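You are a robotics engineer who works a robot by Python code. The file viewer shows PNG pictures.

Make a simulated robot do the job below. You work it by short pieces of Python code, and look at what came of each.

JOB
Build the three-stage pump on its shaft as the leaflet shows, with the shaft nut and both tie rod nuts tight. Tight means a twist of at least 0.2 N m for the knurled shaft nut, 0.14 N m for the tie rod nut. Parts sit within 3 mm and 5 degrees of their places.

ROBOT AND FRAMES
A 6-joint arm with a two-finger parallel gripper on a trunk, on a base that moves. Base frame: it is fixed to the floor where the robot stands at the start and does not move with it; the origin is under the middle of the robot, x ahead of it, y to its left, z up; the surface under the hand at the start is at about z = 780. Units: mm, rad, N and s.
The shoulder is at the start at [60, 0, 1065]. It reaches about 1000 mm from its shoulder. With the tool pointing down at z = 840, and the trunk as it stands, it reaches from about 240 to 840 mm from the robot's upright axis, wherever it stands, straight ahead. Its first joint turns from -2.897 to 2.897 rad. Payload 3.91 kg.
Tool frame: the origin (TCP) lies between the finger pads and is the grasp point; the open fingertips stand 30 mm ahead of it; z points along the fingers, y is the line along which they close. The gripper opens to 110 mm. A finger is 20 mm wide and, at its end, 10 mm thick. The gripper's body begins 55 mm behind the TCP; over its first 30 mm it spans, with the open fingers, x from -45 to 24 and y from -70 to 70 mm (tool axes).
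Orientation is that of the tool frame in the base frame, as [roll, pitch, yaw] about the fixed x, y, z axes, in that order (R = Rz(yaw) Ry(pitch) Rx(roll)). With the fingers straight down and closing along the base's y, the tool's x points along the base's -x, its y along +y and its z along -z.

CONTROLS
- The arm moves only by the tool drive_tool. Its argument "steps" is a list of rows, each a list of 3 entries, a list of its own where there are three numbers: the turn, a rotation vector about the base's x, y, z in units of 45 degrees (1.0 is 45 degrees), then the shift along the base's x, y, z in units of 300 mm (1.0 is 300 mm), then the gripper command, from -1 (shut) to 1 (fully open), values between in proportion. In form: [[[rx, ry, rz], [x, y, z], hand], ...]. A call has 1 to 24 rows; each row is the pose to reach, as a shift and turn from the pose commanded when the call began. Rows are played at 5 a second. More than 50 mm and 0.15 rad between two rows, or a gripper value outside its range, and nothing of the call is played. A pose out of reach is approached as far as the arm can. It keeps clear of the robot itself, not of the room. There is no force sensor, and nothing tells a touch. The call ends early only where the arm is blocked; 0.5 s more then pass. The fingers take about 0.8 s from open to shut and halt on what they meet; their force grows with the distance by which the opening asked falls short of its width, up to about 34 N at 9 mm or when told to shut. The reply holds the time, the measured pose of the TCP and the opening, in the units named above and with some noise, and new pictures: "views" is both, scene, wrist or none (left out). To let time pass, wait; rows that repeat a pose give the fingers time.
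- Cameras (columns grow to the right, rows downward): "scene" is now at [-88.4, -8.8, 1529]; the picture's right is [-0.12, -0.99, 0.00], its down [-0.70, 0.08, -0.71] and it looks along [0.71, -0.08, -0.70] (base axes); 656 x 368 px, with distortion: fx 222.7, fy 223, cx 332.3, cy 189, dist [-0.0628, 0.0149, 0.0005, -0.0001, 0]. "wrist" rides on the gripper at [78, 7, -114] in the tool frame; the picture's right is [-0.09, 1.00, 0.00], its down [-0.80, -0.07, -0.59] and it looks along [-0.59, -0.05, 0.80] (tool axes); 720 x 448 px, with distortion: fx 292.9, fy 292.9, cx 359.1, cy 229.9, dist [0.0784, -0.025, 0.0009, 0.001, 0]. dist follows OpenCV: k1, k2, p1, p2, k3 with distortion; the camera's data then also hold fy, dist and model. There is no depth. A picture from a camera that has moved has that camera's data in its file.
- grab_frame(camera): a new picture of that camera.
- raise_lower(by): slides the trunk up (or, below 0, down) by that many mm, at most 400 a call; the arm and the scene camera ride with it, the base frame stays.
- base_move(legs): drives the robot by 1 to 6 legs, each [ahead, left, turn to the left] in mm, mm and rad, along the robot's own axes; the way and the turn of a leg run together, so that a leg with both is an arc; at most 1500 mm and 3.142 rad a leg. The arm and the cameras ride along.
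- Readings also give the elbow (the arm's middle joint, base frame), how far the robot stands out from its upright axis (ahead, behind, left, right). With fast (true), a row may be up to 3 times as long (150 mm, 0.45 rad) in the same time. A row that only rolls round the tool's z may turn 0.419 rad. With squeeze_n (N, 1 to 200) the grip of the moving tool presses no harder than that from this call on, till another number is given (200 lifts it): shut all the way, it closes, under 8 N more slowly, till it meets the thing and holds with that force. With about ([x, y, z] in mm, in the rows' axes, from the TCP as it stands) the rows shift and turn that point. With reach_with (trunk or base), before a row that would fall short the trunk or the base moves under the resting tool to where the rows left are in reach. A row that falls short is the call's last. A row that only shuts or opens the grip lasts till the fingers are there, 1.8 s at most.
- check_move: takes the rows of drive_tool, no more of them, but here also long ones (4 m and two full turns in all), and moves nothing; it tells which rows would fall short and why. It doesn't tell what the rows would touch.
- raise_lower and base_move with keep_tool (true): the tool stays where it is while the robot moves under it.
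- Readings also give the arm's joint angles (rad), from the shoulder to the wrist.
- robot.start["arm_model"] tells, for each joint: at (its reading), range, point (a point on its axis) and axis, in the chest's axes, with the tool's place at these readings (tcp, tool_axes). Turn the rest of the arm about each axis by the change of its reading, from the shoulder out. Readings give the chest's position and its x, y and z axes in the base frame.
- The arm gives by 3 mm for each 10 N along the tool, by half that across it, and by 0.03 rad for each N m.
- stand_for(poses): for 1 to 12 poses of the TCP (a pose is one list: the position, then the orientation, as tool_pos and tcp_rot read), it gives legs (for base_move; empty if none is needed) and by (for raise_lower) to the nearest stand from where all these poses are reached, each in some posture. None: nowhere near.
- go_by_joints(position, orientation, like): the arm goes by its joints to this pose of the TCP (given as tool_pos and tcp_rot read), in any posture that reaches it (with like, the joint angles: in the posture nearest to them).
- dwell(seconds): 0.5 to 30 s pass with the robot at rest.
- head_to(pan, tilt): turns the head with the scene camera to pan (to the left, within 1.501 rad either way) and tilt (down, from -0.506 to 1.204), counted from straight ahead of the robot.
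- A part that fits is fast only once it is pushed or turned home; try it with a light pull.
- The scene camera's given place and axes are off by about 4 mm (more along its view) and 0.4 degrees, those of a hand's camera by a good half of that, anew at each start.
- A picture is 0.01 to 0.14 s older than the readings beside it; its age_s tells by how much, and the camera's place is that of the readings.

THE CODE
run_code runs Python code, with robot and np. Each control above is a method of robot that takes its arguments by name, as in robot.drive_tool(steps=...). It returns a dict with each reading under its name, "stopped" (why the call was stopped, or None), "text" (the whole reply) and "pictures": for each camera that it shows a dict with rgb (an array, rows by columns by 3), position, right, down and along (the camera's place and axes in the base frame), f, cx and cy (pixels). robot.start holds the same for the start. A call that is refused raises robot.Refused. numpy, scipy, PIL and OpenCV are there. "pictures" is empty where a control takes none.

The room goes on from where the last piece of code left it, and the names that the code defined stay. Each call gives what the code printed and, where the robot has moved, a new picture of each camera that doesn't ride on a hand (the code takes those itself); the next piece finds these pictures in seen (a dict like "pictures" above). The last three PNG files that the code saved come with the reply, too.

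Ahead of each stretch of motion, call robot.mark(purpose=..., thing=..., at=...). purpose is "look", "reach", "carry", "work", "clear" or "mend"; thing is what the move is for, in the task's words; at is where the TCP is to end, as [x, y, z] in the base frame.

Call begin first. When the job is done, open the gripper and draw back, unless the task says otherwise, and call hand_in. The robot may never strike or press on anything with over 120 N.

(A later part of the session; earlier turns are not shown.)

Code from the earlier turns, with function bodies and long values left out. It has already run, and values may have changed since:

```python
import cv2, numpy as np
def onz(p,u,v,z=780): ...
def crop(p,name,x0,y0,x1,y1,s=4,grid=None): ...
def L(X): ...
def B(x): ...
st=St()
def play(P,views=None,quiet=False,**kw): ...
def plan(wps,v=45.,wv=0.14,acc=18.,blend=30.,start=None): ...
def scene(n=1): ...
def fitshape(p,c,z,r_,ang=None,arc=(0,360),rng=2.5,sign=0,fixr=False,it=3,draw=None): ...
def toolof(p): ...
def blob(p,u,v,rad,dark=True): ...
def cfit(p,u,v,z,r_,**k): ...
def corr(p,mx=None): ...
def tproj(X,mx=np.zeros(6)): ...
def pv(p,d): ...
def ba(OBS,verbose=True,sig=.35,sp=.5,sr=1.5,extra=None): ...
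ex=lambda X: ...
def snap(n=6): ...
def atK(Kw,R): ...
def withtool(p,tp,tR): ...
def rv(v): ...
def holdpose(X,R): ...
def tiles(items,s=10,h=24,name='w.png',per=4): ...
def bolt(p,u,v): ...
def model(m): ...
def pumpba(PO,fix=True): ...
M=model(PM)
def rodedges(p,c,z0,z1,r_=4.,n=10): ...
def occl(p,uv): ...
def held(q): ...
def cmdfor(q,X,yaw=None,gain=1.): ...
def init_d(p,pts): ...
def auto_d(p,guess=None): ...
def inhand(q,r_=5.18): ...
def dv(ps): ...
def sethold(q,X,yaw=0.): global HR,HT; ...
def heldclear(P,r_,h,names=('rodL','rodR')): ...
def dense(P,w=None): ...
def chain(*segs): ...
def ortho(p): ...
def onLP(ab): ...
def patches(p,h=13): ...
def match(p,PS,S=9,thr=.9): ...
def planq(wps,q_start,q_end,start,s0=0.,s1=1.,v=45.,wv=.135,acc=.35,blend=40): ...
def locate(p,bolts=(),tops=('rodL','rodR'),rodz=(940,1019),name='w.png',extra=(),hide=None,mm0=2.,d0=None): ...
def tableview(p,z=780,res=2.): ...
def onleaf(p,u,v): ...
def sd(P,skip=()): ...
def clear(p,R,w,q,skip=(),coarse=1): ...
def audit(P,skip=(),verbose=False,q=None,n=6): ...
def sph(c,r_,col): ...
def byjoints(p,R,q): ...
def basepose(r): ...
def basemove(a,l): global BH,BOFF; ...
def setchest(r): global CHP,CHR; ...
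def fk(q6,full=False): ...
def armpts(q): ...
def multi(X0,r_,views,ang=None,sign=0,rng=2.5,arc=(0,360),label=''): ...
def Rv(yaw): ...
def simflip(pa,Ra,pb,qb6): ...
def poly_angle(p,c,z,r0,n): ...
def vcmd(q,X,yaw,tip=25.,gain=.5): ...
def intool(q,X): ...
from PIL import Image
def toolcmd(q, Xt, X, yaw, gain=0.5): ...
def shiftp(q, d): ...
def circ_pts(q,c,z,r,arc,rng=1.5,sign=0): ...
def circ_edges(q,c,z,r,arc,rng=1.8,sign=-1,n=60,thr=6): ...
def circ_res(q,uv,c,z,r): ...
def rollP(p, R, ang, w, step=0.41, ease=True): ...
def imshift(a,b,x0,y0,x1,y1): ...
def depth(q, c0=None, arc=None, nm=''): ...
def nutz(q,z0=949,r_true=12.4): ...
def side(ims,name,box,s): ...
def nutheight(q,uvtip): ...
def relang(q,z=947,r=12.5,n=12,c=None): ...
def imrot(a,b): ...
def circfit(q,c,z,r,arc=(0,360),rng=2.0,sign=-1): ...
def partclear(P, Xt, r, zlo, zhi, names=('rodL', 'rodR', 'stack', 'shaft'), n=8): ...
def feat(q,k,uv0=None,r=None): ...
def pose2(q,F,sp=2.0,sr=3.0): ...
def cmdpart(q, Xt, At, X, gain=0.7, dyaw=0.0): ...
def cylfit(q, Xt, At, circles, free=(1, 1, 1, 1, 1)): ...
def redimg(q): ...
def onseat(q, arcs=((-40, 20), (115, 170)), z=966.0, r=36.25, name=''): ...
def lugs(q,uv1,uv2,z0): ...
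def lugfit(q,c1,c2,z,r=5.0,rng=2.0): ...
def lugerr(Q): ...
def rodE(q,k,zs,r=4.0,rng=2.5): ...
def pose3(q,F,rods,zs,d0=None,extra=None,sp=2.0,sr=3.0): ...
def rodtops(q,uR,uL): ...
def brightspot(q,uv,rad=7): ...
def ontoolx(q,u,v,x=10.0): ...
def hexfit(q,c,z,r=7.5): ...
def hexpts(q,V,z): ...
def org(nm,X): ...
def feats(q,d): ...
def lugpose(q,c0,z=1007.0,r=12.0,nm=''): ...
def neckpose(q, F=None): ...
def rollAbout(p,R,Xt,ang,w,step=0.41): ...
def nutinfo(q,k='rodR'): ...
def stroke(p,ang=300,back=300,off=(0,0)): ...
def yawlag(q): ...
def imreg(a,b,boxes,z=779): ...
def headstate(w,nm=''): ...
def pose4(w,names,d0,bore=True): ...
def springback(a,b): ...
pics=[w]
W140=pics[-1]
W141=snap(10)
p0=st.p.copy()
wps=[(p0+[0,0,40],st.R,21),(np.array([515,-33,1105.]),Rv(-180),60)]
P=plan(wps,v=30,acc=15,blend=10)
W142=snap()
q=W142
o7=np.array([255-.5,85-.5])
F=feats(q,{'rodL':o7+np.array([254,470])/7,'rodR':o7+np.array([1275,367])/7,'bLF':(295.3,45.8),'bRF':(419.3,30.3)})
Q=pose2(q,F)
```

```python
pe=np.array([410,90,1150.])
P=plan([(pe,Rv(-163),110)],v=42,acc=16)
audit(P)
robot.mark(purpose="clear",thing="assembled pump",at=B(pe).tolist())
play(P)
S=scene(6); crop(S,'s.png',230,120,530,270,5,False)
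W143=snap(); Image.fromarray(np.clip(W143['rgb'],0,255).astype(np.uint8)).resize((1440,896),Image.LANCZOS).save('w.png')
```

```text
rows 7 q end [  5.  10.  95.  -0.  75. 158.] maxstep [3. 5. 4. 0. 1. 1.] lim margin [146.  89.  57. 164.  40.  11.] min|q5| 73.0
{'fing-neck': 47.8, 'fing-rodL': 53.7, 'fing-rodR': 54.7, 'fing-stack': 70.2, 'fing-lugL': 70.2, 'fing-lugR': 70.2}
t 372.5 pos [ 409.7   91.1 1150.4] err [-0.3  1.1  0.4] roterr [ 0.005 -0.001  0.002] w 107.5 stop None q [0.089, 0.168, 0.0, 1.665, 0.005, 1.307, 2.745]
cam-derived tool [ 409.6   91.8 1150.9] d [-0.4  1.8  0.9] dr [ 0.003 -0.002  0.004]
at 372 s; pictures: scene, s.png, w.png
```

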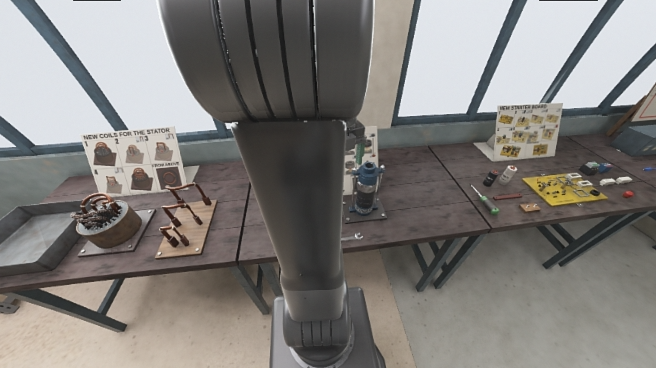

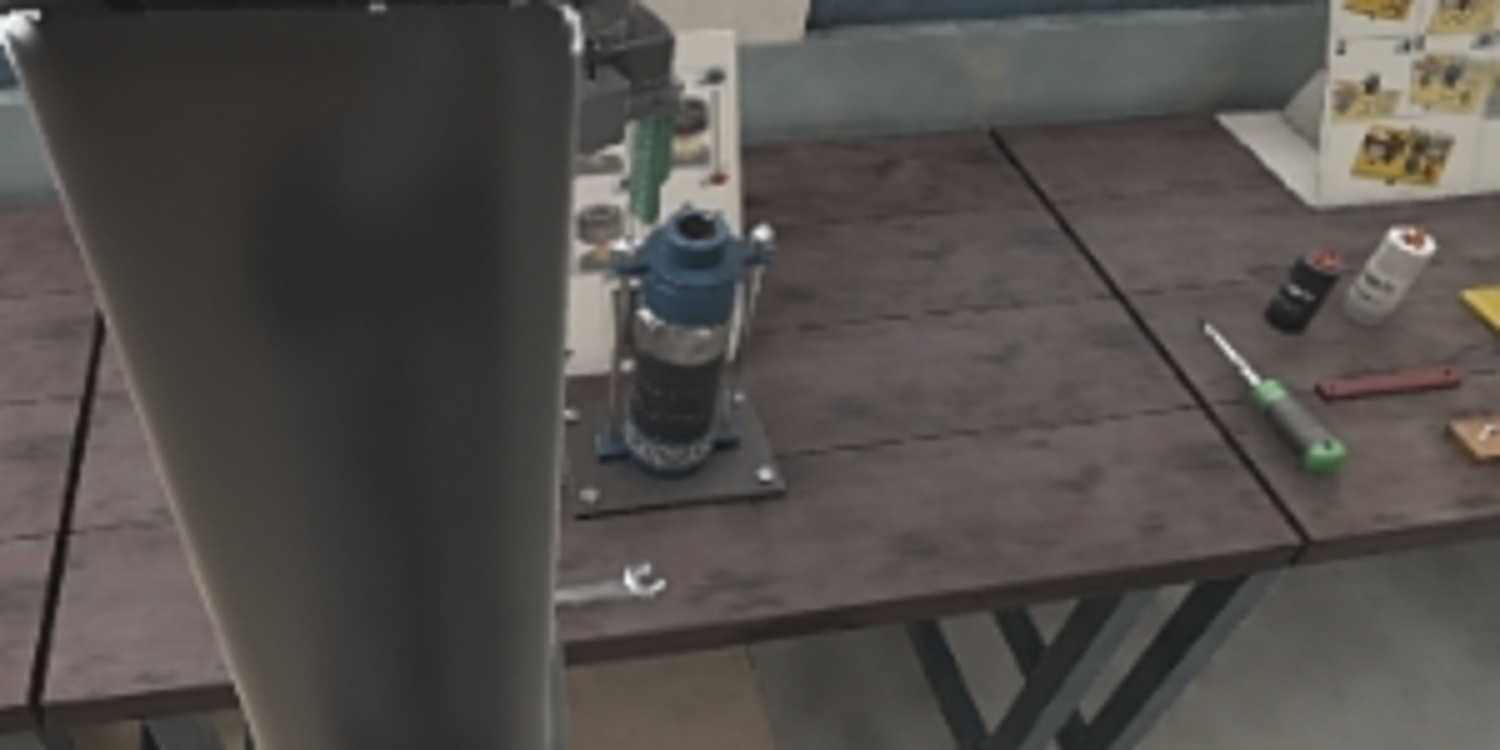

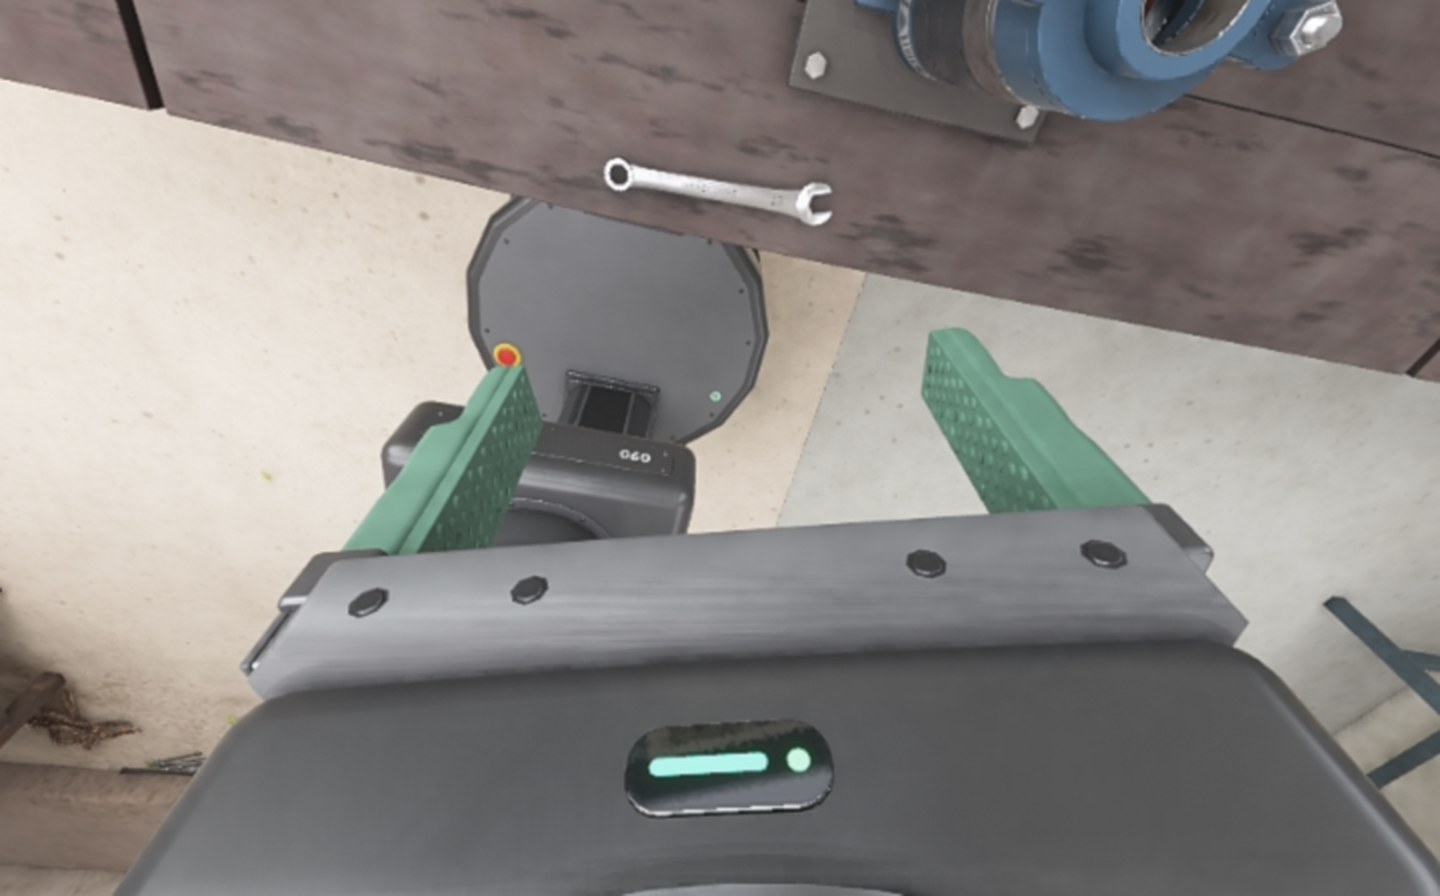

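Request:
hand_in()

```text
Handed in.
```

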